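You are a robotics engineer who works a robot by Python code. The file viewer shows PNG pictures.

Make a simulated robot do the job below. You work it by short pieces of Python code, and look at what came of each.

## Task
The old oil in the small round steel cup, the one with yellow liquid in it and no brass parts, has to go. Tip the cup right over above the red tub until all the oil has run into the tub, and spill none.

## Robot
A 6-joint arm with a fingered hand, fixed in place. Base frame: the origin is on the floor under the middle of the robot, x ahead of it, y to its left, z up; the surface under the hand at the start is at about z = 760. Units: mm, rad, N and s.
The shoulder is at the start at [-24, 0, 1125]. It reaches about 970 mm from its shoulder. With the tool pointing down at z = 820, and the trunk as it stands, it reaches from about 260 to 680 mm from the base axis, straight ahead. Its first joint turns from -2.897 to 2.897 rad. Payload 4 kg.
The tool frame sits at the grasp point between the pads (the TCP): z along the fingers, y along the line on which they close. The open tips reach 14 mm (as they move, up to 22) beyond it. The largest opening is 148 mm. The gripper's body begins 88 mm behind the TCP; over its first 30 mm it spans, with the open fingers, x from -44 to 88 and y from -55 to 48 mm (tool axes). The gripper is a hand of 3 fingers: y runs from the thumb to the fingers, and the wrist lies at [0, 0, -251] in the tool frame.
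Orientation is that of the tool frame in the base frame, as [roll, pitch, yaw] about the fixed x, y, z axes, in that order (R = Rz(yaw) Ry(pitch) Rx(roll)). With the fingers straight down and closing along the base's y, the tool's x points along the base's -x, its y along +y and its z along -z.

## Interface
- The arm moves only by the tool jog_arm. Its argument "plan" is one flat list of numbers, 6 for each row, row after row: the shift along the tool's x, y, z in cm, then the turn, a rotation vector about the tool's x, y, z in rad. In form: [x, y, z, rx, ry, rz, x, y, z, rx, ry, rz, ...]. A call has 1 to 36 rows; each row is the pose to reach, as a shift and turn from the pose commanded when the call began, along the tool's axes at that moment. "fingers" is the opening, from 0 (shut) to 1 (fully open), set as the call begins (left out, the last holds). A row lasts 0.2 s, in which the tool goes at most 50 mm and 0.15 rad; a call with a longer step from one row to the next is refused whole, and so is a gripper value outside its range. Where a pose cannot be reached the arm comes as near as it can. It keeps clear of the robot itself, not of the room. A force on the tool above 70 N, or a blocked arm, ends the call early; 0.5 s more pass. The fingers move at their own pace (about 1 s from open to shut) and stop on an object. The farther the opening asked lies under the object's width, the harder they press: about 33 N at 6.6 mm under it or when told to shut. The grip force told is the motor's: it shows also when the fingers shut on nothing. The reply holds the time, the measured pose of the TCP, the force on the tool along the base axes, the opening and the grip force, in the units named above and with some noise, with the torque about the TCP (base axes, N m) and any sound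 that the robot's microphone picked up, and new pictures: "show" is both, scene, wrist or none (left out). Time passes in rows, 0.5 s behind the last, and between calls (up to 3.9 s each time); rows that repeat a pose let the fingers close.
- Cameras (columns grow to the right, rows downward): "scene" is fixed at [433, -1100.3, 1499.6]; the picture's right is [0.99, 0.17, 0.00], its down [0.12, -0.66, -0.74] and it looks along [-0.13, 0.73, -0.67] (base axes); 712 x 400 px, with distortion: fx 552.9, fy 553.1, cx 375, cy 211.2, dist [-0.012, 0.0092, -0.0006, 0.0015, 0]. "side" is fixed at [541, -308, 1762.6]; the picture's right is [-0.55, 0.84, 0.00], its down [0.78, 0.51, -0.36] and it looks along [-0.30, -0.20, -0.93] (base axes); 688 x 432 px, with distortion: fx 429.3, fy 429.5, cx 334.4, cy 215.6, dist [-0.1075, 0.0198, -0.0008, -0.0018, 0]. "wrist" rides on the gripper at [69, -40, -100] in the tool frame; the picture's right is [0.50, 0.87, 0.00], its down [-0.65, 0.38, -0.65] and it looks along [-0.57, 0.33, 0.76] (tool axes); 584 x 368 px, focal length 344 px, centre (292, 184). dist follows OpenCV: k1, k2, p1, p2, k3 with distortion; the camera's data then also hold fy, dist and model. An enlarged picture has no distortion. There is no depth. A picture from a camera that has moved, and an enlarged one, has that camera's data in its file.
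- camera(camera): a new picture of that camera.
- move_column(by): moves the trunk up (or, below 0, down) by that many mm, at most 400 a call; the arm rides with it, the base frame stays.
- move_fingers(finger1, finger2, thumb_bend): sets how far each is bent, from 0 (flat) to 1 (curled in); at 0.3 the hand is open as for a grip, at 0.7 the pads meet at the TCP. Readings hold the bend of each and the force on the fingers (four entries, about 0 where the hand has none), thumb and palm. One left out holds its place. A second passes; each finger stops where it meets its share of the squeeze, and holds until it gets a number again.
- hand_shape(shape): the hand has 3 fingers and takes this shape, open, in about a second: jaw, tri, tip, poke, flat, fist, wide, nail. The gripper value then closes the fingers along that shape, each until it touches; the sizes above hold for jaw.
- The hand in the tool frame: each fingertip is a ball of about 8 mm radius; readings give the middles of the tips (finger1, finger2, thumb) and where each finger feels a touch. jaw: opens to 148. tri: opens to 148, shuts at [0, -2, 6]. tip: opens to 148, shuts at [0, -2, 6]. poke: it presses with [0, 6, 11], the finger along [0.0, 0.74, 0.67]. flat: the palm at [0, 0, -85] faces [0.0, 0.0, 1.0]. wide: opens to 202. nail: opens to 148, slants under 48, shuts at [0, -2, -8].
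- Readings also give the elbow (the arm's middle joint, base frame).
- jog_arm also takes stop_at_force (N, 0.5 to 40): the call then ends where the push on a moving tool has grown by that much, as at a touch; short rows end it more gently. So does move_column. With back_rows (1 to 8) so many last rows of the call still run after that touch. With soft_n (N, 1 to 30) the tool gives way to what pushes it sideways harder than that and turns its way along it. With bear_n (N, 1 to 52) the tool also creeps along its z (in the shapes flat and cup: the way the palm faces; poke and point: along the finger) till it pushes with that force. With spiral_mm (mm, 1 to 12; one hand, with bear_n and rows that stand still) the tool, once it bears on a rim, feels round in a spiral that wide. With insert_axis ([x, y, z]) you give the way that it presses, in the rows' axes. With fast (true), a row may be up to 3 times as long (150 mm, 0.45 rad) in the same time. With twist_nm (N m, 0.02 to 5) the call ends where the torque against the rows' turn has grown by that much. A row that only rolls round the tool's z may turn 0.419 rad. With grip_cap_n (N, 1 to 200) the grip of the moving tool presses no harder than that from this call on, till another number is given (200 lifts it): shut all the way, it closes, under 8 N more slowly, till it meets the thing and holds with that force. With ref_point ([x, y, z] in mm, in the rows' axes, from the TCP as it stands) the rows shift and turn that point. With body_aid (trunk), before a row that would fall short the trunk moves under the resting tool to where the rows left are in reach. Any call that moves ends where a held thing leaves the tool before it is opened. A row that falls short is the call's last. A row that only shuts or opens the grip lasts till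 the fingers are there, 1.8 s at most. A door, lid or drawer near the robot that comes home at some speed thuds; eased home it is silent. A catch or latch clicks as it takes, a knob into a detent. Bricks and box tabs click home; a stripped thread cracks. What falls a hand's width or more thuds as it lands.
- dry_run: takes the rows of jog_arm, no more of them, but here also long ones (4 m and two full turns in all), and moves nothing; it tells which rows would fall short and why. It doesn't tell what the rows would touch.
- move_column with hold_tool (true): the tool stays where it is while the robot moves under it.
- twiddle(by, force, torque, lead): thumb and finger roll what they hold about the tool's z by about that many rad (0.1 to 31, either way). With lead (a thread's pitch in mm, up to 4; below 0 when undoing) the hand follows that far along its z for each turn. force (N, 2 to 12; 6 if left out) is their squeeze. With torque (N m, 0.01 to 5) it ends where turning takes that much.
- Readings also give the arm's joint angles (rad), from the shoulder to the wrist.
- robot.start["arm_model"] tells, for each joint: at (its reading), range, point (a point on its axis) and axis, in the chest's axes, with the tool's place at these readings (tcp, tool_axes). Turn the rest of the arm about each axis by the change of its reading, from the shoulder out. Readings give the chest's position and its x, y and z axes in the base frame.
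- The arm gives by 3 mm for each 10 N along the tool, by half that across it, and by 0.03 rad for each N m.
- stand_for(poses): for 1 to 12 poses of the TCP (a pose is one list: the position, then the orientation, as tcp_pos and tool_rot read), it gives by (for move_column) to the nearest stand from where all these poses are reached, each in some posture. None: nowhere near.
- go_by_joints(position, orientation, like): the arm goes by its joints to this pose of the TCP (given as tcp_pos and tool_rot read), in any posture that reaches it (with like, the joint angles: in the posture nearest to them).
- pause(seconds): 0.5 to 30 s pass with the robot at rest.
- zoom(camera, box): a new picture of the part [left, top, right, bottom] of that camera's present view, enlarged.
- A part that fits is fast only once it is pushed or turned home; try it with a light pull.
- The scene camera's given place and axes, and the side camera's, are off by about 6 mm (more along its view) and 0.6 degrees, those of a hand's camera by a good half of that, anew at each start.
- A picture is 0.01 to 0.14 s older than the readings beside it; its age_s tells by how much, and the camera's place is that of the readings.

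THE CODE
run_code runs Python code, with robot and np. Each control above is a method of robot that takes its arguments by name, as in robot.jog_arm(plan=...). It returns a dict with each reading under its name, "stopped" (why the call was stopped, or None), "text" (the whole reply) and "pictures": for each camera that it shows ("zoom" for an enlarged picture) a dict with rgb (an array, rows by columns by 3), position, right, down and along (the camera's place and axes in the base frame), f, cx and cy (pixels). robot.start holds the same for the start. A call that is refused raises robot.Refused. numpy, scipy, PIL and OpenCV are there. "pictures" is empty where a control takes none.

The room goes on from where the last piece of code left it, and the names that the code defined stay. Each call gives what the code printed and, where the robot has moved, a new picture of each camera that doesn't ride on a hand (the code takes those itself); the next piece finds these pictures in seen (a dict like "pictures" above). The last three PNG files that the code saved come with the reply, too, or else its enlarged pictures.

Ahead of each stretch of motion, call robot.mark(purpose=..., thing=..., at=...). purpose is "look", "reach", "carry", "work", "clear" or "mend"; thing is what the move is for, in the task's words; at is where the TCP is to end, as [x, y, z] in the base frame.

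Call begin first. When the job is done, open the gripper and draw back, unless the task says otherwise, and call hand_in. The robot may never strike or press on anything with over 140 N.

Request:
begin()

```text
The code runs in /workdir/runs/start0.
t: 0.0
tcp_pos: [146.1, -465.8, 1079.2]
tool_rot: [-3.141, 0.0, -3.141]
force: [-0.5, -0.3, 0.3]
wrist_torque: [0.03, 0.03, 0.0]
grip_width: 147.9
gripper_force: 0.1
shape: jaw
bend: [0.3, 0.3, 0.3]
finger forces: [0.1, 0.0, 0.0, 0.0, 0.1, 0.0]
fingertips: [[70.7, 40.8, 5.3], [-71.5, 40.3, 5.8], [0.1, -82.0, 5.9]]
joint angles: [1.274, 0.337, 0.0, 1.679, 0.143, 1.089, -2.909]
elbow: [65.7, -151.7, 1456.7]
trunk travel left (down, up): [-275.0, 42.0]
chest position: [-54.8, 0.7, 1129.7]
chest axes: [[0.9912, -0.0002, -0.1322], [0.0002, 1.0, 0.0], [0.1322, 0.0, 0.9912]]
at 0 s; pictures: scene, side
```

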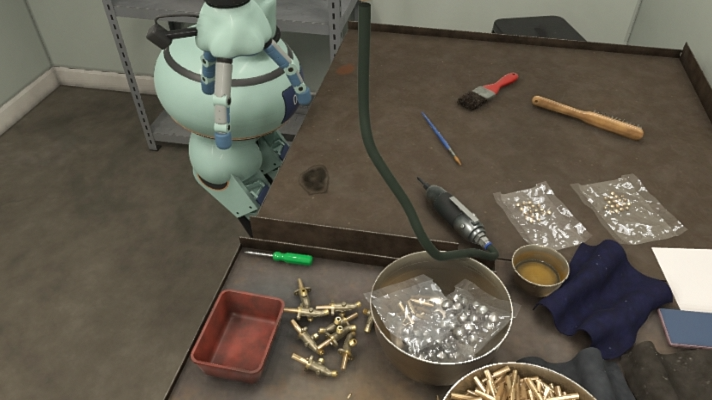

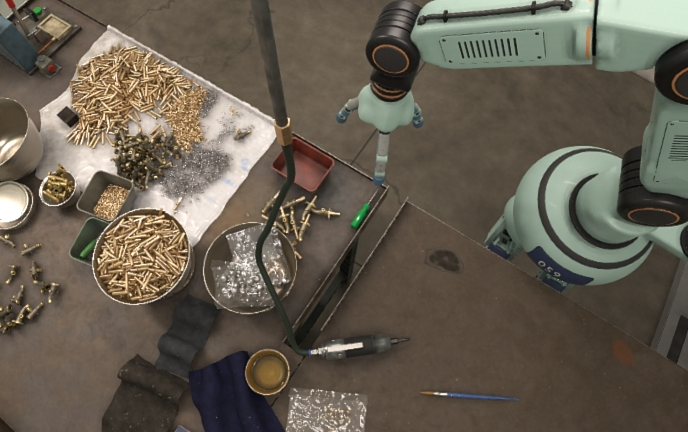

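```python
print(robot.start.keys())
for k,v in robot.start.items():
    if k not in('pictures','text'): print(k,v)
for k,v in robot.start['pictures'].items():
    print(k,{a:b for a,b in v.items() if a!='rgb'})
from PIL import Image
def save(p,name): Image.fromarray(np.asarray(p['rgb']).astype('uint8')).save(name)
z1=robot.zoom(camera='scene',box=[480,220,600,310])
z2=robot.zoom(camera='side',box=[210,330,330,420])
print(z1['text']);
for z in (z1,z2):
    p=z['pictures']['zoom'];print({a:b for a,b in p.items() if a!='rgb'},p['rgb'].shape)
```

```text
dict_keys(['stopped', 'text', 't', 'tcp_pos', 'tool_rot', 'force', 'wrist_torque', 'grip_width', 'gripper_force', 'shape', 'bend', 'finger forces', 'fingertips', 'joint angles', 'elbow', 'trunk travel left (down, up)', 'chest position', 'chest axes', 'pictures', 'arm_model'])
stopped None
t 0.0
tcp_pos [146.1, -465.8, 1079.2]
tool_rot [-3.141, 0.0, -3.141]
force [-0.5, -0.3, 0.3]
wrist_torque [0.03, 0.03, 0.0]
grip_width 147.9
gripper_force 0.1
shape jaw
bend [0.3, 0.3, 0.3]
finger forces [0.1, 0.0, 0.0, 0.0, 0.1, 0.0]
fingertips [[70.7, 40.8, 5.3], [-71.5, 40.3, 5.8], [0.1, -82.0, 5.9]]
joint angles [1.274, 0.337, 0.0, 1.679, 0.143, 1.089, -2.909]
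elbow [65.7, -151.7, 1456.7]
trunk travel left (down, up) [-275.0, 42.0]
chest position [-54.8, 0.7, 1129.7]
chest axes [[0.9912, -0.0002, -0.1322], [0.0002, 1.0, 0.0], [0.1322, 0.0, 0.9912]]
arm_model {'at': [1.27461, 0.33755, 0.0, 1.6797, 0.14382, 1.08961, -2.90981], 'range': [[-2.86234, 2.86234], [-1.46608, 2.05949], [0.0, 0.0], [0.03491, 2.56563], [-2.86234, 2.86234], [-2.00713, 2.00713], [-3.00197, 3.00197]], 'point': [[30.0, 0.0, -167.5], [30.0, 0.0, 0.0], [40.9, -35.6, 106.0], [76.7, -152.9, 340.7], [110.6, -264.0, 327.2], [172.4, -466.7, 225.8], [181.7, -466.7, 156.4]], 'axis': [[0.0, 0.0, -1.0], [0.9565, 0.2919, 0.0], [0.0, 0.0, 0.0], [0.9565, 0.2919, 0.0], [0.2633, -0.8627, -0.4317], [0.9646, 0.2297, 0.1293], [0.1329, 0.0, -0.9911]], 'slides': [False, False, False, False, False, False, False], 'tcp': [205.7, -466.7, -22.7], 'tool_axes': [[-0.9911, 0.0, -0.1329], [0.0, 1.0, 0.0], [0.1329, 0.0, -0.9911]]}
scene {'position': array([  433. , -1100.3,  1499.6]), 'right': array([0.9851, 0.1718, 0.    ]), 'down': array([ 0.1157, -0.6633, -0.7393]), 'along': array([-0.127 ,  0.7283, -0.6733]), 'f': 552.9, 'cx': 375.0, 'cy': 211.2, 'fy': 553.1, 'dist': array([-0.012 ,  0.0092, -0.0006,  0.0015,  0.    ]), 'model': 'radial', 'age_s': 0.026}
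wrist {'position': array([  78.1, -506.1, 1180.3]), 'right': array([-0.5004,  0.8658, -0.    ]), 'down': array([0.6543, 0.3782, 0.6548]), 'along': array([ 0.567 ,  0.3276, -0.7558]), 'f': 344.3, 'cx': 292.0, 'cy': 184.0, 'age_s': 0.043}
side {'position': array([ 541. , -308. , 1762.6]), 'right': array([-0.5488,  0.8359,  0.    ]), 'down': array([ 0.7802,  0.5123, -0.3589]), 'along': array([-0.3   , -0.197 , -0.9334]), 'f': 429.3, 'cx': 334.4, 'cy': 215.6, 'fy': 429.5, 'dist': array([-0.1075,  0.0198, -0.0008, -0.0018,  0.    ]), 'model': 'radial', 'age_s': 0.036}
4.41 times; it has an f, cx and cy of its own
{'position': array([  433. , -1100.3,  1499.6]), 'right': array([0.9851, 0.1718, 0.    ]), 'down': array([ 0.1157, -0.6633, -0.7393]), 'along': array([-0.127 ,  0.7283, -0.6733]), 'f': 2439.4, 'cx': -372.1, 'cy': -38.8, 'age_s': 0.026} (398, 712, 3)
{'position': array([ 541. , -308. , 1762.6]), 'right': array([-0.5488,  0.8359,  0.    ]), 'down': array([ 0.7802,  0.5123, -0.3589]), 'along': array([-0.3   , -0.197 , -0.9334]), 'f': 1933.9, 'cx': 642.9, 'cy': -519.6, 'age_s': 0.036} (433, 688, 3)
at 0 s; pictures: 002_zoom.png, 003_zoom.png
```

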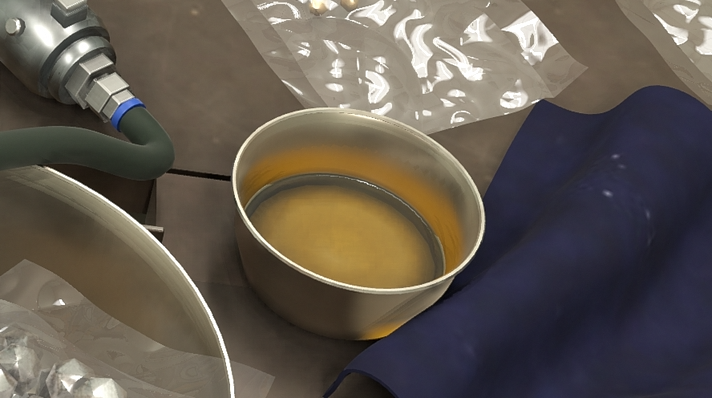

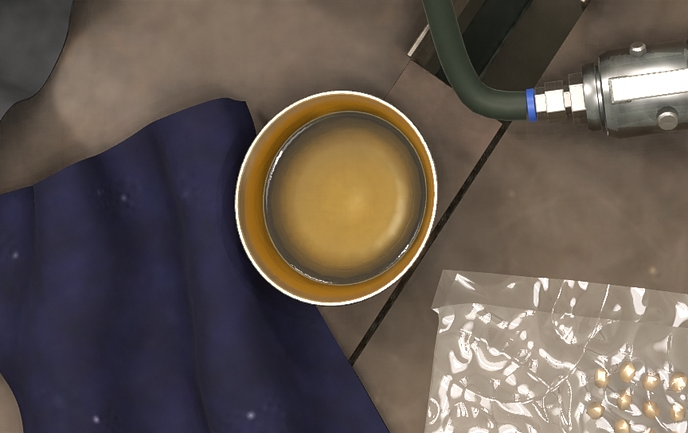

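```python
Zc_scene=z1['pictures']['zoom'];Zc_side=z2['pictures']['zoom']
Zt_scene=robot.zoom(camera='scene',box=[160,275,340,395])['pictures']['zoom']
Zt_side=robot.zoom(camera='side',box=[240,115,380,215])['pictures']['zoom']
W0=robot.camera(camera='wrist')['pictures']['wrist']
save(Zt_scene,'a.png');save(Zt_side,'b.png');save(W0,'c.png')
for p in (Zt_scene,Zt_side): print({a:b for a,b in p.items() if a!='rgb'},p['rgb'].shape)
```

```text
{'position': array([  433. , -1100.3,  1499.6]), 'right': array([0.9851, 0.1718, 0.    ]), 'down': array([ 0.1157, -0.6633, -0.7393]), 'along': array([-0.127 ,  0.7283, -0.6733]), 'f': 1820.4, 'cx': 769.3, 'cy': -210.2, 'age_s': 0.026} (398, 712, 3)
{'position': array([ 541. , -308. , 1762.6]), 'right': array([-0.5488,  0.8359,  0.    ]), 'down': array([ 0.7802,  0.5123, -0.3589]), 'along': array([-0.3   , -0.197 , -0.9334]), 'f': 1842.5, 'cx': 449.6, 'cy': 435.5, 'age_s': 0.036} (433, 688, 3)
at 0 s; pictures: a.png, b.png, c.png
```

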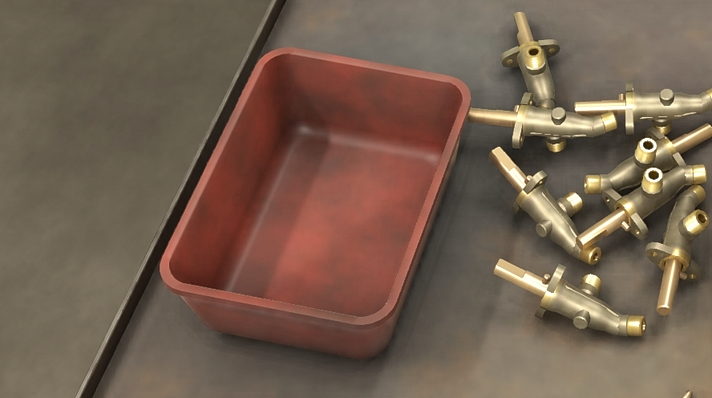

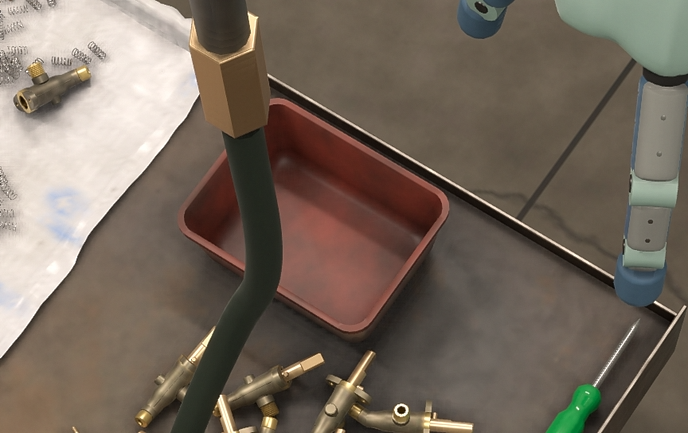

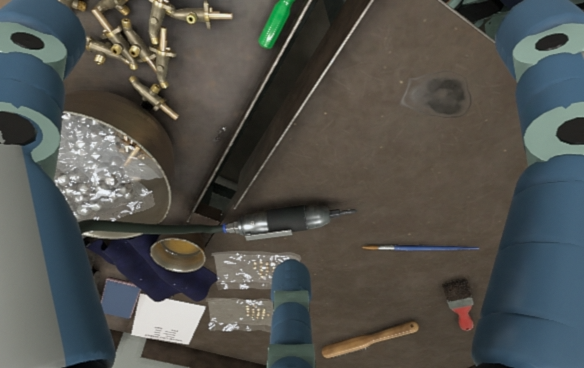

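```python
import cv2
from scipy.optimize import least_squares
from scipy.spatial.transform import Rotation as Rot
SC=robot.start['pictures']['scene'];SD=robot.start['pictures']['side']
def ray(p,u,v):
    if 'dist' in p:
        K=np.array([[p['f'],0,p['cx']],[0,p.get('fy',p['f']),p['cy']],[0,0,1.]])
        x,y=cv2.undistortPoints(np.array([[[u,v]]],float),K,np.array(p['dist'],float))[0,0]
    else: x,y=(u-p['cx'])/p['f'],(v-p['cy'])/p['f']
    d=np.array(p['along'])+x*np.array(p['right'])+y*np.array(p['down'])
    return np.array(p['position'],float),d/np.linalg.norm(d)
def proj(p,X):
    X=np.atleast_2d(X)-p['position']
    c=np.stack([X@p['right'],X@p['down'],X@p['along']],1)
    K=np.array([[p['f'],0,p['cx']],[0,p.get('fy',p['f']),p['cy']],[0,0,1.]])
    return cv2.projectPoints(c.astype(float),np.zeros(3),np.zeros(3),K,np.array(p.get('dist',np.zeros(5)),float))[0][:,0]
def tri(*obs):
    A=np.zeros((3,3));b=np.zeros(3);rs=[]
    for p,u,v in obs:
        o,d=ray(p,u,v);M=np.eye(3)-np.outer(d,d);A+=M;b+=M@o;rs.append((o,M))
    X=np.linalg.solve(A,b)
    return X,[round(float(np.linalg.norm(M@(X-o))),1) for o,M in rs]
def onz(p,u,v,z):
    o,d=ray(p,u,v);return o+d*(z-o[2])/d[2]
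def rimpts(p,c,a,b,ang):
    g=np.asarray(p['rgb']).astype(float).min(2)
    from scipy.ndimage import map_coordinates
    out=[]
    for t in np.linspace(0,2*np.pi,60,endpoint=False):
        e=np.array([a*np.cos(t),b*np.sin(t)]);Rm=np.array([[np.cos(ang),-np.sin(ang)],[np.sin(ang),np.cos(ang)]]);e=Rm@e
        s=np.linspace(.9,1.1,61);P=np.array(c)+s[:,None]*e
        val=map_coordinates(g,[P[:,1],P[:,0]],order=1);out.append(P[val.argmax()])
    return np.array(out)
r1=rimpts(Zc_scene,(358,199),128,88,0.27);r2=rimpts(Zc_side,(336,198),99,106,0.1)
def res(x):
    o=[]
    for p,r in((Zc_scene,r1),(Zc_side,r2)):
        P=np.array([onz(p,u,v,x[2]) for u,v in r]);o+=list(np.hypot(P[:,0]-x[0],P[:,1]-x[1])-x[3])
    return o
s=least_squares(res,[600,-300,800,45],loss='soft_l1');print(s.x,np.std(s.fun))
for p,r in((Zc_scene,r1),(Zc_side,r2)):
  for z in (s.x[2]-10,s.x[2],s.x[2]+10):
    P=np.array([onz(p,u,v,z) for u,v in r])
    q=least_squares(lambda x:np.hypot(P[:,0]-x[0],P[:,1]-x[1])-x[2],[600,-300,45],loss='soft_l1');print(z,q.x,np.std(q.fun))
print('tub corners')
for a,b in [((277,50),(447,200)),((466,84),(362,331)),((385,320),(182,224)),((166,280),(280,100))]:
    print(tri((Zt_scene,*a),(Zt_side,*b)))
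print('blue ring',tri((Zc_scene,127,112),(Zc_side,531,104)))
print('screwdriver tip',tri((SC,245,252),(Zt_side,639,319)))
print('brush tip',tri((SC,461,165),(SD,420,393)),tri((SC,422,113),(SD,518,399)))
print('tool tip',tri((SC,418,179),(SD,409,339)))
Hs=robot.zoom(camera='scene',box=[270,0,590,300])['pictures']['zoom']
Hd=robot.zoom(camera='side',box=[150,0,450,432])['pictures']['zoom']
save(Hs,'a.png');save(Hd,'b.png')
```

```text
[ 604.49329706 -433.21344022  804.91590995   46.42209914] 3.3759948492850658
794.9159099479348 [ 602.11385236 -422.41794012   47.18909742] 0.7675074292120947
804.9159099479348 [ 599.71400406 -432.03797792   46.51929236] 0.7566075542221409
814.9159099479348 [ 597.31415699 -441.65801222   45.84948801] 0.7457078450541726
794.9159099479348 [ 609.74183062 -435.27130388   46.77731717] 0.11780795068205742
804.9159099479348 [ 609.03145212 -433.95608823   46.29392811] 0.11659052609827793
814.9159099479348 [ 608.32107372 -432.64087259   45.81053889] 0.11537310166381609
tub corners
(array([ 110.38852519, -589.19232101,  819.1280301 ]), [5.9, 5.9])
(array([ 202.33935336, -586.04045958,  809.42725391]), [6.2, 6.2])
(array([ 203.7244201 , -712.59828059,  807.20377785]), [5.2, 5.2])
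(array([ 105.37728025, -712.05495399,  810.21406764]), [5.5, 5.5])
blue ring (array([ 519.87780963, -382.10725316,  784.12779484]), [5.6, 5.6])
screwdriver tip (array([  91.42332505, -464.72469385,  772.44491452]), [7.7, 7.7])
brush tip (array([ 459.27263741, -132.18533283,  767.95736291]), [6.6, 6.6]) (array([353.74296551,  62.44997651, 765.62736841]), [7.2, 7.2])
tool tip (array([ 374.32322294, -213.36502102,  781.76474547]), [6.4, 6.4])
at 0 s; pictures: a.png, b.png
```

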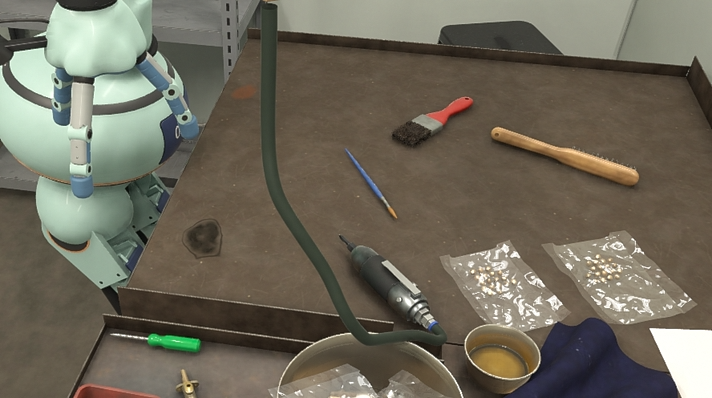

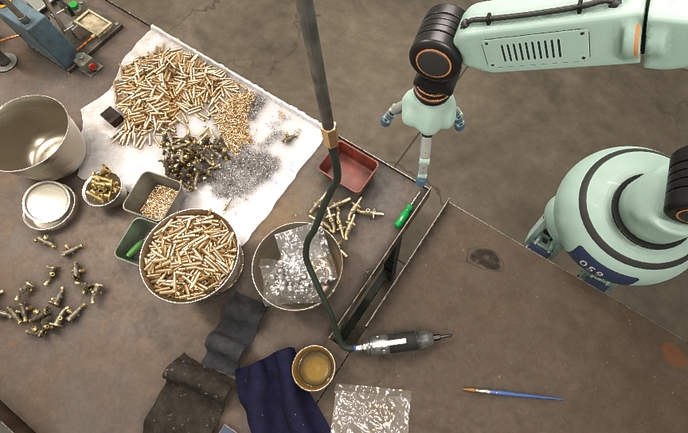

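```python
hs=[(270,5),(269,50),(267,100),(267,140),(270,175),(280,200),(300,232),(320,263),(336,295),(348,322),(362,337),(380,339),(405,335),(425,337),(440,338),(436,328)]
hd=[(331,148),(335,165),(336,180),(328,198),(318,220),(309,240),(306,256),(312,275),(322,295),(331,318),(338,338),(345,347),(356,348)]
from scipy.interpolate import interp1d
hd=np.array(hd,float);f=interp1d(np.arange(len(hd)),hd,axis=0);HD=f(np.linspace(0,len(hd)-1,300))
for u,v in hs:
    c=[tri((Hs,u,v),(Hd,*q)) for q in HD]
    e=np.array([x[1][0] for x in c])
    # signed
    o1,d1=ray(Hs,u,v);sg=[]
    for q in HD:
        o2,d2=ray(Hd,*q);n=np.cross(d1,d2);n/=np.linalg.norm(n);sg.append((o2-o1)@n)
    sg=np.array(sg)
    print((u,v),'range',sg.min().round(),sg.max().round())
    for off in (-11,11):
        k=np.where(np.diff(np.sign(sg-off))!=0)[0]
        print('    ',off,[(HD[i].round().tolist(),c[i][0].round().tolist()) for i in k])
o1,d1=ray(Zc_scene,127,112);o2,d2=ray(Zc_side,531,104);n=np.cross(d1,d2);n/=np.linalg.norm(n);print((o2-o1)@n)
Fs=robot.zoom(camera='scene',box=[160,30,340,160])['pictures']['zoom']
Fd=robot.zoom(camera='side',box=[310,85,460,200])['pictures']['zoom']
def Rof(r): return Rot.from_euler('xyz',r['tool_rot']).as_matrix()
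R0=Rof(robot.start);P0=np.array(robot.start['tcp_pos'])
tips=np.array(robot.start['fingertips'])@R0.T+P0
def draw(p,pts,name,r=3):
    im=np.ascontiguousarray(np.asarray(p['rgb']).astype('uint8')).copy()
    for q in proj(p,np.array(pts,float)):
        if np.all(np.abs(q)<5000): cv2.circle(im,(int(round(q[0])),int(round(q[1]))),r,(255,0,0),1)
    Image.fromarray(im).save(name)
draw(Fs,tips,'a.png');draw(Fd,tips,'b.png');print(tips,proj(Fs,tips),proj(Fd,tips))
```

```text
(270, 5) range -243.0 -11.0
     -11 []
     11 []
(269, 50) range -244.0 2.0
     -11 [([334.0, 160.0], [326.0, -525.0, 1226.0])]
     11 []
(267, 100) range -245.0 17.0
     -11 [([335.0, 172.0], [324.0, -529.0, 1181.0])]
     11 [([332.0, 153.0], [317.0, -546.0, 1194.0])]
(267, 140) range -245.0 31.0
     -11 [([336.0, 181.0], [324.0, -533.0, 1144.0])]
     11 [([335.0, 165.0], [316.0, -546.0, 1155.0])]
(270, 175) range -241.0 46.0
     -11 [([332.0, 188.0], [328.0, -542.0, 1111.0])]
     11 [([336.0, 176.0], [319.0, -547.0, 1119.0])]
(280, 200) range -229.0 63.0
     -11 [([329.0, 197.0], [338.0, -546.0, 1087.0])]
     11 [([333.0, 186.0], [328.0, -549.0, 1093.0])]
(300, 232) range -204.0 92.0
     -11 [([322.0, 211.0], [359.0, -550.0, 1055.0])]
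     11 [([327.0, 200.0], [348.0, -553.0, 1061.0])]
(320, 263) range -178.0 120.0
     -11 [([316.0, 225.0], [380.0, -554.0, 1022.0])]
     11 [([321.0, 214.0], [369.0, -558.0, 1028.0])]
(336, 295) range -154.0 146.0
     -11 [([310.0, 237.0], [398.0, -560.0, 987.0])]
     11 [([315.0, 226.0], [387.0, -564.0, 993.0])]
(348, 322) range -135.0 166.0
     -11 [([308.0, 247.0], [413.0, -563.0, 953.0])]
     11 [([311.0, 236.0], [402.0, -569.0, 962.0])]
(362, 337) range -114.0 183.0
     -11 [([306.0, 257.0], [429.0, -559.0, 929.0])]
     11 [([308.0, 245.0], [418.0, -569.0, 942.0])]
(380, 339) range -90.0 198.0
     -11 [([312.0, 274.0], [448.0, -535.0, 904.0])]
     11 [([306.0, 255.0], [437.0, -561.0, 934.0])]
(405, 335) range -58.0 214.0
     -11 [([324.0, 301.0], [478.0, -486.0, 865.0])]
     11 [([313.0, 277.0], [464.0, -528.0, 910.0])]
(425, 337) range -31.0 229.0
     -11 [([333.0, 324.0], [505.0, -448.0, 827.0])]
     11 [([325.0, 302.0], [490.0, -485.0, 867.0])]
(440, 338) range -11.0 240.0
     -11 [([344.0, 346.0], [529.0, -405.0, 785.0]), ([345.0, 347.0], [530.0, -403.0, 782.0])]
     11 [([332.0, 320.0], [511.0, -455.0, 838.0])]
(436, 328) range -19.0 233.0
     -11 [([337.0, 334.0], [518.0, -430.0, 827.0]), ([351.0, 348.0], [523.0, -390.0, 787.0])]
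     11 [([329.0, 313.0], [503.0, -465.0, 863.0])]
-11.239776678161054
[[  75.37583402 -425.045056   1073.87582067]
 [ 217.57610555 -425.46107682 1073.37611708]
 [ 146.04859967 -547.80352712 1073.34859863]] [[254.96836772 196.6340096 ]
 [537.07429466 224.41583711]
 [302.38782474 357.42662971]] [[462.55544071 144.6760882 ]
 [317.17582843 355.47442851]
 [184.67503256 131.37282701]]
at 0 s; pictures: a.png, b.png
```

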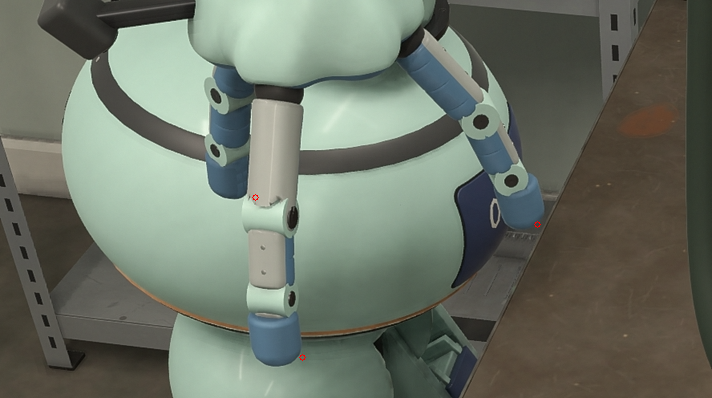

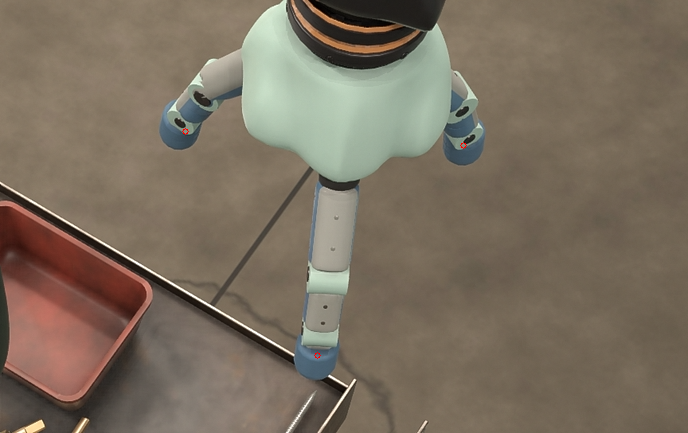

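```python
AM=robot.start['arm_model']
def toolR(az,lean,roll):
    # z leans by 'lean' from straight down toward azimuth az; roll=0: tool +y is on the low side (toward the wrist)
    h=np.array([np.cos(az),np.sin(az),0]);u=np.array([0,0,1.])
    z=np.sin(lean)*h-np.cos(lean)*u;y=-np.cos(lean)*h-np.sin(lean)*u;x=np.cross(y,z)
    return np.stack([x,y,z],1)@Rot.from_rotvec([0,0,roll]).as_matrix()
def eul(R): return Rot.from_matrix(R).as_euler('xyz').tolist()
d=np.radians
for lean in (0,5,10,15,20):
    r=robot.stand_for(poses=[[609,-434,790]+eul(toolR(d(-35),d(lean),0))]);print(lean,r['text'])
for az in (0,-20,-40,-60):
  for lean in (110,120,135):
    R=toolR(d(az),d(lean),0)
    r=robot.stand_for(poses=[[150,-650,910]+eul(R)]);print(az,lean,r['text'])
Wz=robot.zoom(camera='wrist',box=[120,190,280,300])['pictures']['zoom']
A1=robot.zoom(camera='side',box=[270,170,430,370])['pictures']['zoom']
A2=robot.zoom(camera='scene',box=[150,190,400,400])['pictures']['zoom']
save(Wz,'a.png');save(A1,'b.png');save(A2,'c.png')
```

```text
0 by: None
5 by: None
10 by: None
15 by: None
20 by: None
0 110 by: -200.0
0 120 by: None
0 135 by: None
-20 110 by: -200.0
-20 120 by: -200.0
-20 135 by: None
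-40 110 by: 0.0
-40 120 by: -100.0
-40 135 by: None
-60 110 by: 0.0
-60 120 by: 0.0
-60 135 by: None
at 0 s; pictures: scene, side, a.png, b.png, c.png
```

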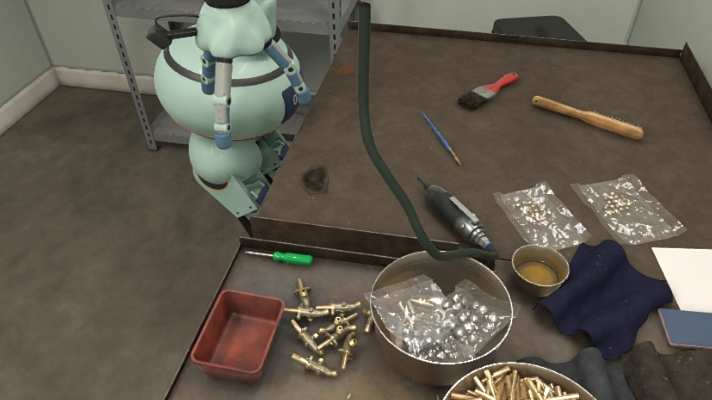

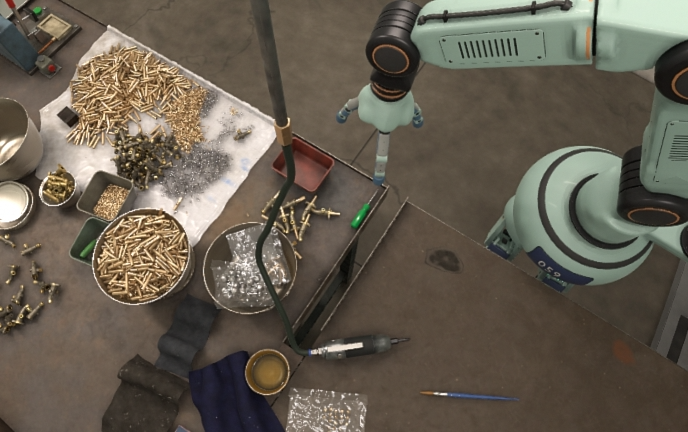

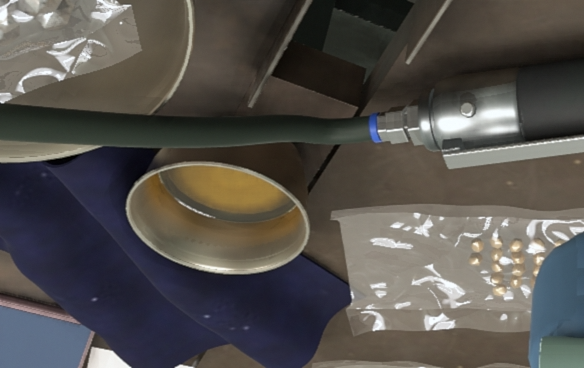

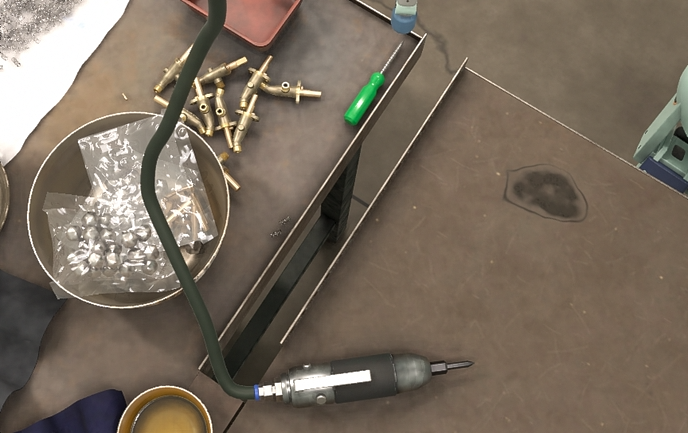

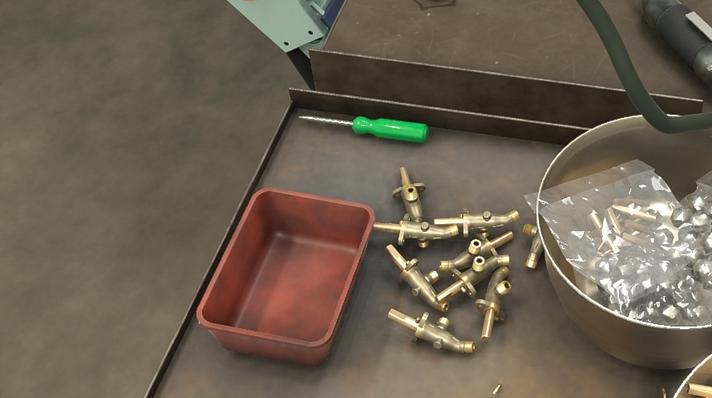

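```python
def rows_from(Pc,Rc,poses):
    out=[]
    for P,R in poses:
        out+=list(Rc.T@(np.array(P)-Pc)/10)+list(Rot.from_matrix(Rc.T@R).as_rotvec())
    return [float(x) for x in out]
for lean in (10,15,20,25,30,40):
  for roll in (0,):
    R=toolR(d(-35),d(lean),roll)
    r=robot.stand_for(poses=[[609,-434,790]+eul(R)]);print(lean,r['text'])
    r=robot.dry_run(plan=rows_from(P0,R0,[([400,-300,1000],R),([609,-434,790],R)]));print('   ',r['text'])
CH=np.array(robot.start['chest position']);CA=np.array(robot.start['chest axes']).T
def fk(q,ch=CH,ca=CA,full=False):
    Rm=np.eye(3);t=np.zeros(3);pts=[]
    for i in range(7):
        p=np.array(AM['point'][i]);a=np.array(AM['axis'][i],float)
        pts.append(ch+ca@(Rm@p+t))
        if np.linalg.norm(a)<.5: continue
        Ri=Rot.from_rotvec(a/np.linalg.norm(a)*(q[i]-AM['at'][i])).as_matrix()
        t=t+Rm@(p-Ri@p);Rm=Rm@Ri
    P=ch+ca@(Rm@np.array(AM['tcp'])+t);R=ca@Rm@np.array(AM['tool_axes']).T
    return (P,R,np.array(pts)) if full else (P,R)
print(fk(robot.start['joint angles'],full=True))
```

```text
10 by: None
    would fall short: row 1, 2 (row 1: joint 6 at its end (1 is at the shoulder); short by 200.0 mm and 0.646 rad; no clear posture reaches the last pose from here; it does with the tool turned by [-0.297, -0.436, 0.0] rad about the base axes; with body_aid the robot looks for a place from which the rows are in reach)
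fingertips at the last pose, as now bent (base frame): [[537.0, -471.0, 778.0], [618.0, -354.0, 778.0], [677.0, -482.0, 799.0]]
15 by: None
    would fall short: row 1, 2 (row 1: joint 6 at its end (1 is at the shoulder); short by 211.0 mm and 0.681 rad; no clear posture reaches the last pose from here; it does with the tool turned by [-0.157, -0.209, 0.0] rad about the base axes; with body_aid the robot looks for a place from which the rows are in reach)
fingertips at the last pose, as now bent (base frame): [[538.0, -471.0, 774.0], [619.0, -355.0, 774.0], [676.0, -481.0, 806.0]]
20 by: None
    would fall short: row 1, 2 (row 1: joint 6 at its end (1 is at the shoulder); short by 211.0 mm and 0.698 rad; no clear posture reaches the last pose from here; it does with the tool turned by [-0.157, -0.209, 0.0] rad about the base axes; with body_aid the robot looks for a place from which the rows are in reach)
fingertips at the last pose, as now bent (base frame): [[539.0, -472.0, 771.0], [621.0, -356.0, 771.0], [675.0, -480.0, 813.0]]
25 by: None
    would fall short: row 1, 2 (row 1: joint 6 at its end (1 is at the shoulder); short by 223.0 mm and 0.75 rad; no clear posture reaches the last pose from here; it does with the tool turned by [-0.157, -0.209, 0.0] rad about the base axes; with body_aid the robot looks for a place from which the rows are in reach)
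fingertips at the last pose, as now bent (base frame): [[541.0, -473.0, 768.0], [622.0, -357.0, 768.0], [673.0, -479.0, 820.0]]
30 by: 0.0
    would fall short: row 1, 2 (row 1: joint 6 at its end (1 is at the shoulder); short by 224.0 mm and 0.803 rad; another posture of the arm reaches the last pose; with body_aid the robot looks for a place from which the rows are in reach)
fingertips at the last pose, as now bent (base frame): [[543.0, -475.0, 765.0], [624.0, -358.0, 765.0], [670.0, -478.0, 827.0]]
40 by: 0.0
    would fall short: row 1, 2 (row 1: joint 6 at its end (1 is at the shoulder); short by 234.0 mm and 0.89 rad; another posture of the arm reaches the last pose; with body_aid the robot looks for a place from which the rows are in reach)
fingertips at the last pose, as now bent (base frame): [[547.0, -477.0, 760.0], [628.0, -361.0, 760.0], [664.0, -473.0, 839.0]]
(array([ 146.28040014, -466.37968897, 1080.46441393]), array([[-9.99947833e-01, -1.31688020e-04,  5.05864728e-04],
       [-1.34403736e-04,  9.99998222e-01, -1.89127427e-03],
       [-5.05618258e-04, -1.86491399e-03, -9.99946083e-01]]), array([[-4.72075000e+01,  6.94000000e-01,  9.59708000e+02],
       [-2.50640000e+01,  6.94000000e-01,  1.12573400e+03],
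       [-2.46502194e-01, -3.48457691e+01,  1.22937988e+03],
       [ 6.62847696e+01, -1.52007618e+02,  1.45734412e+03],
       [ 9.81707609e+01, -2.63109763e+02,  1.43961566e+03],
       [ 1.46175586e+02, -4.65905485e+02,  1.33117946e+03],
       [ 1.46204977e+02, -4.66037922e+02,  1.26116084e+03]]))
at 0 s; pictures: scene, side
```

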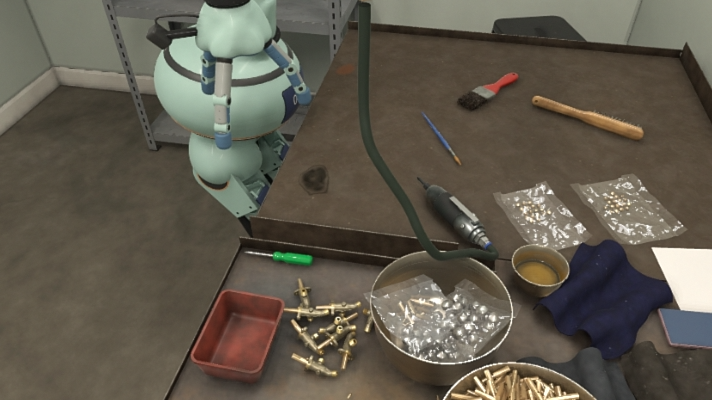

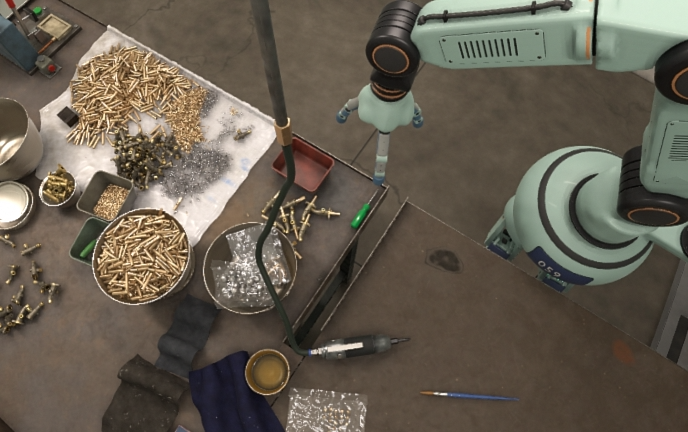

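```python
RNG=np.array(AM['range']);IDX=[0,1,3,4,5,6]
def ik(P,R,q0,ch=CH,ca=CA):
    def f(x):
        q=np.zeros(7);q[IDX]=x;p,r=fk(q,ch,ca)
        return np.r_[(p-P)/100,Rot.from_matrix(r.T@R).as_rotvec()*2]
    s=least_squares(f,np.array(q0)[IDX]);q=np.zeros(7);q[IDX]=s.x
    return q,np.linalg.norm(s.fun)
for lean in (5,10,12,14,16,18,20,25):
    o=[]
    for roll in (60,120,180,240,300):
        R=toolR(d(-35),d(lean),d(roll))
        o.append(robot.stand_for(poses=[[609,-434,785]+eul(R)])['text'])
    q,e=ik(np.array([609,-434,785]),toolR(d(-35),d(lean),np.pi),[.6,1.2,0,.7,0,1,0])
    print(lean,o,q.round(2),round(e,3))
```

```text
5 ['by: None', 'by: None', 'by: None', 'by: None', 'by: None'] [0.6  1.49 0.   0.21 0.08 1.18 0.  ] 0.181
10 ['by: None', 'by: None', 'by: None', 'by: None', 'by: None'] [0.59 1.49 0.   0.21 0.08 1.14 0.  ] 0.047
12 ['by: None', 'by: None', 'by: None', 'by: None', 'by: None'] [ 0.59  1.44  0.    0.31  0.08  1.07 -0.  ] 0.0
14 ['by: None', 'by: None', 'by: None', 'by: None', 'by: None'] [ 0.59  1.34  0.    0.53  0.08  0.92 -0.01] 0.0
16 ['by: None', 'by: None', 'by: None', 'by: None', 'by: None'] [ 0.59  1.29  0.    0.65  0.09  0.81 -0.02] 0.0
18 ['by: None', 'by: None', 'by: None', 'by: None', 'by: None'] [ 0.59  1.25  0.    0.74  0.1   0.73 -0.03] 0.0
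20 ['by: None', 'by: None', 'by: None', 'by: None', 'by: None'] [ 0.59  1.22  0.    0.82  0.1   0.65 -0.04] 0.0
25 ['by: 0.0', 'by: 0.0', 'by: 0.0', 'by: 0.0', 'by: 0.0'] [ 0.59  1.17  0.    0.97  0.13  0.46 -0.06] 0.0
at 0 s; pictures: scene, side
```

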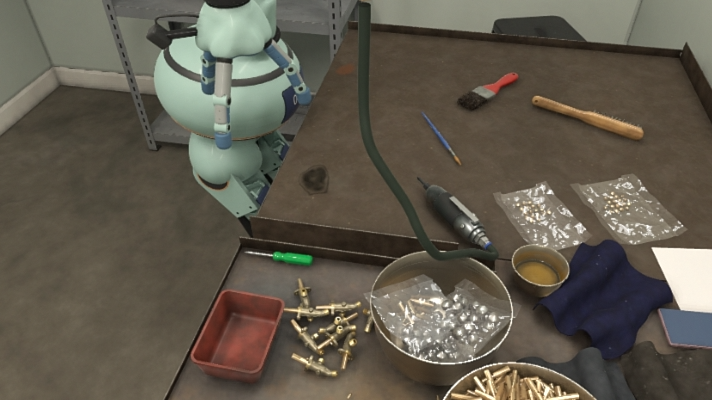

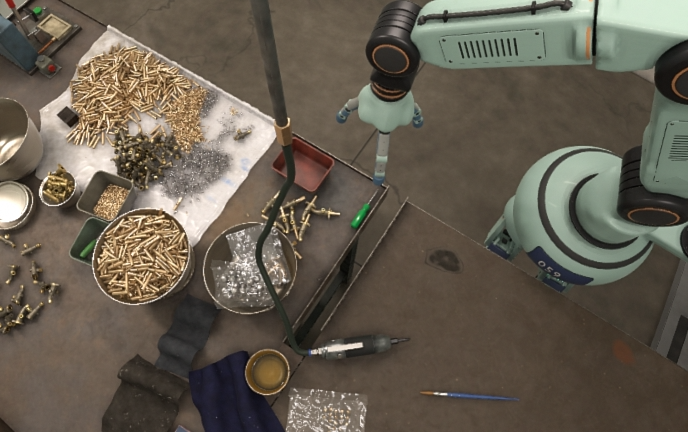

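```python
q0=np.array(robot.start['joint angles'])
def jpath(qa,qb,n): return [fk(qa+(qb-qa)*t) for t in np.linspace(0,1,n+1)[1:]]
def orth(R): return Rot.from_matrix(R).as_matrix()
for lean in (10,12,14,16,18,20,22,25):
  for roll in (120,):
    R=toolR(d(-35),d(lean),d(roll));Pg=np.array([609,-434,785.])
    Pa=Pg-R[:,2]*100
    qa,e=ik(Pa,R,[.6,1.0,0,.9,0,1,-1])
    ps=[(p,orth(r)) for p,r in jpath(q0,qa,8)]+[(Pa+(Pg-Pa)*t,R) for t in (.25,.5,.75,1)]
    r=robot.dry_run(plan=rows_from(P0,R0,ps));print(lean,qa.round(2),r['text'])
```

```text
10 [ 0.6   1.15  0.    0.63  0.08  1.07 -1.06] would fall short: row 12 (row 12: the arm is stretched; short by 26.0 mm and 0.0 rad; no clear posture reaches the last pose from here; it does with the tool turned by [-0.175, -0.489, 0.017] rad about the base axes; with body_aid the robot looks for a place from which the rows are in reach)
fingertips at the last pose, as now bent (base frame): [[618.0, -354.0, 773.0], [677.0, -482.0, 794.0], [537.0, -471.0, 773.0]]
12 [ 0.6   1.09  0.    0.77  0.09  0.97 -1.07] every row is in reach
fingertips at the last pose, as now bent (base frame): [[619.0, -355.0, 771.0], [677.0, -482.0, 797.0], [537.0, -471.0, 771.0]]
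14 [ 0.6   1.04  0.    0.88  0.09  0.87 -1.08] every row is in reach
fingertips at the last pose, as now bent (base frame): [[619.0, -355.0, 770.0], [676.0, -482.0, 800.0], [538.0, -471.0, 770.0]]
16 [ 0.6   1.    0.    0.97  0.1   0.78 -1.08] every row is in reach
fingertips at the last pose, as now bent (base frame): [[620.0, -355.0, 769.0], [676.0, -481.0, 803.0], [538.0, -472.0, 769.0]]
18 [ 0.6   0.97  0.    1.06  0.1   0.7  -1.09] every row is in reach
fingertips at the last pose, as now bent (base frame): [[620.0, -356.0, 768.0], [675.0, -481.0, 805.0], [539.0, -472.0, 767.0]]
20 [ 0.6   0.94  0.    1.13  0.11  0.62 -1.1 ] every row is in reach
fingertips at the last pose, as now bent (base frame): [[621.0, -356.0, 766.0], [675.0, -480.0, 808.0], [539.0, -472.0, 766.0]]
22 [ 0.6   0.91  0.    1.2   0.12  0.54 -1.11] every row is in reach
fingertips at the last pose, as now bent (base frame): [[621.0, -356.0, 765.0], [674.0, -480.0, 811.0], [540.0, -473.0, 765.0]]
25 [ 0.6   0.88  0.    1.29  0.15  0.43 -1.14] every row is in reach
fingertips at the last pose, as now bent (base frame): [[622.0, -357.0, 763.0], [673.0, -479.0, 815.0], [541.0, -473.0, 763.0]]
at 0 s; pictures: scene, side
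```

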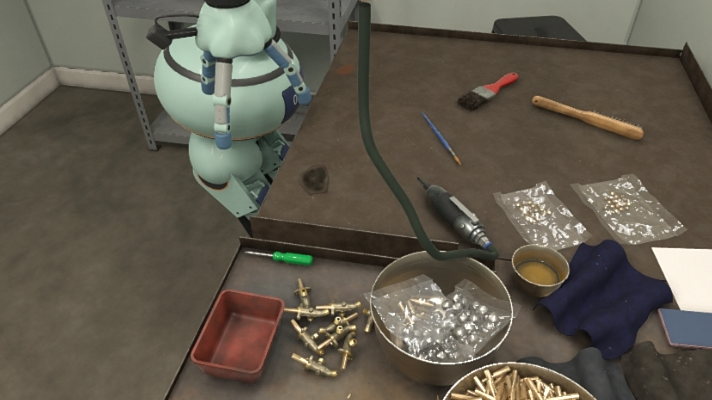

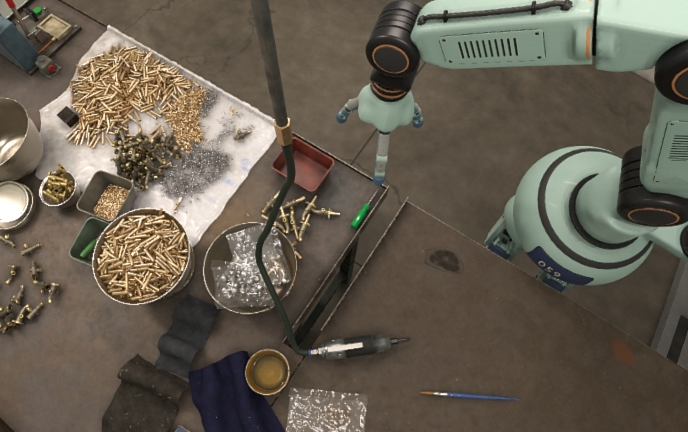

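```python
Wz2=robot.zoom(camera='wrist',box=[70,0,330,165])['pictures']['zoom']
Wz3=robot.zoom(camera='wrist',box=[320,180,500,300])['pictures']['zoom']
B1=robot.zoom(camera='scene',box=[400,95,580,265])['pictures']['zoom']
save(Wz2,'a.png');save(Wz3,'b.png');save(B1,'c.png')
```

```text
at 0 s; pictures: a.png, b.png, c.png
```

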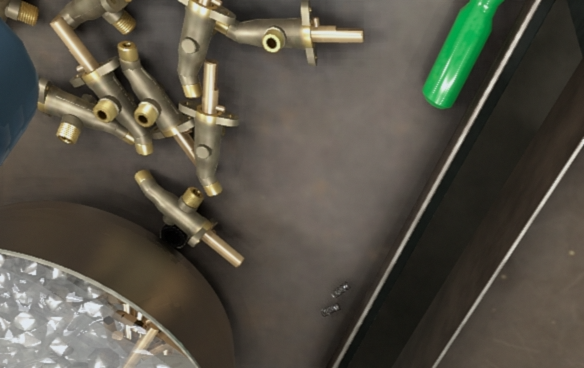

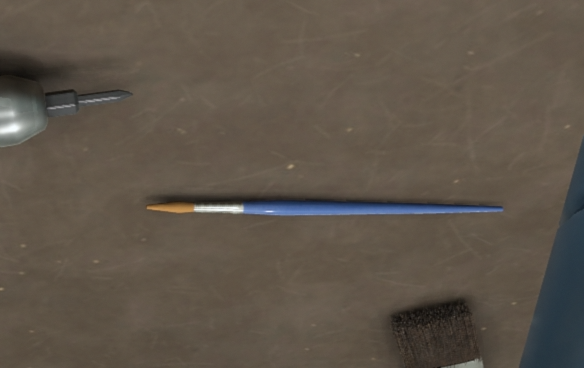

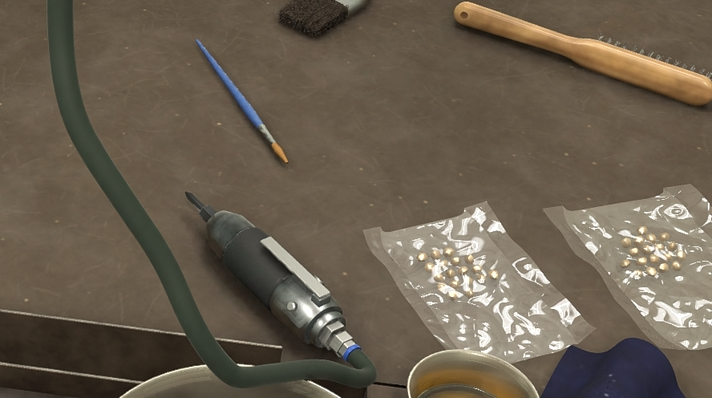

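```python
B2=robot.zoom(camera='side',box=[380,320,550,425])['pictures']['zoom']
B3=robot.zoom(camera='scene',box=[495,235,585,310])['pictures']['zoom']
def big(p,name,k=2,box=None,gamma=1):
    im=np.asarray(p['rgb']).astype(float)
    im=(255*(im/255)**gamma).astype('uint8');I=Image.fromarray(im)
    if box: I=I.crop(box)
    I.resize((I.width*k,I.height*k),Image.LANCZOS).save(name)
save(B2,'a.png');big(B3,'b.png',2,gamma=.6);big(Wz,'c.png',3,box=(60,90,400,350),gamma=.6)
```

```text
at 0 s; pictures: a.png, b.png, c.png
```

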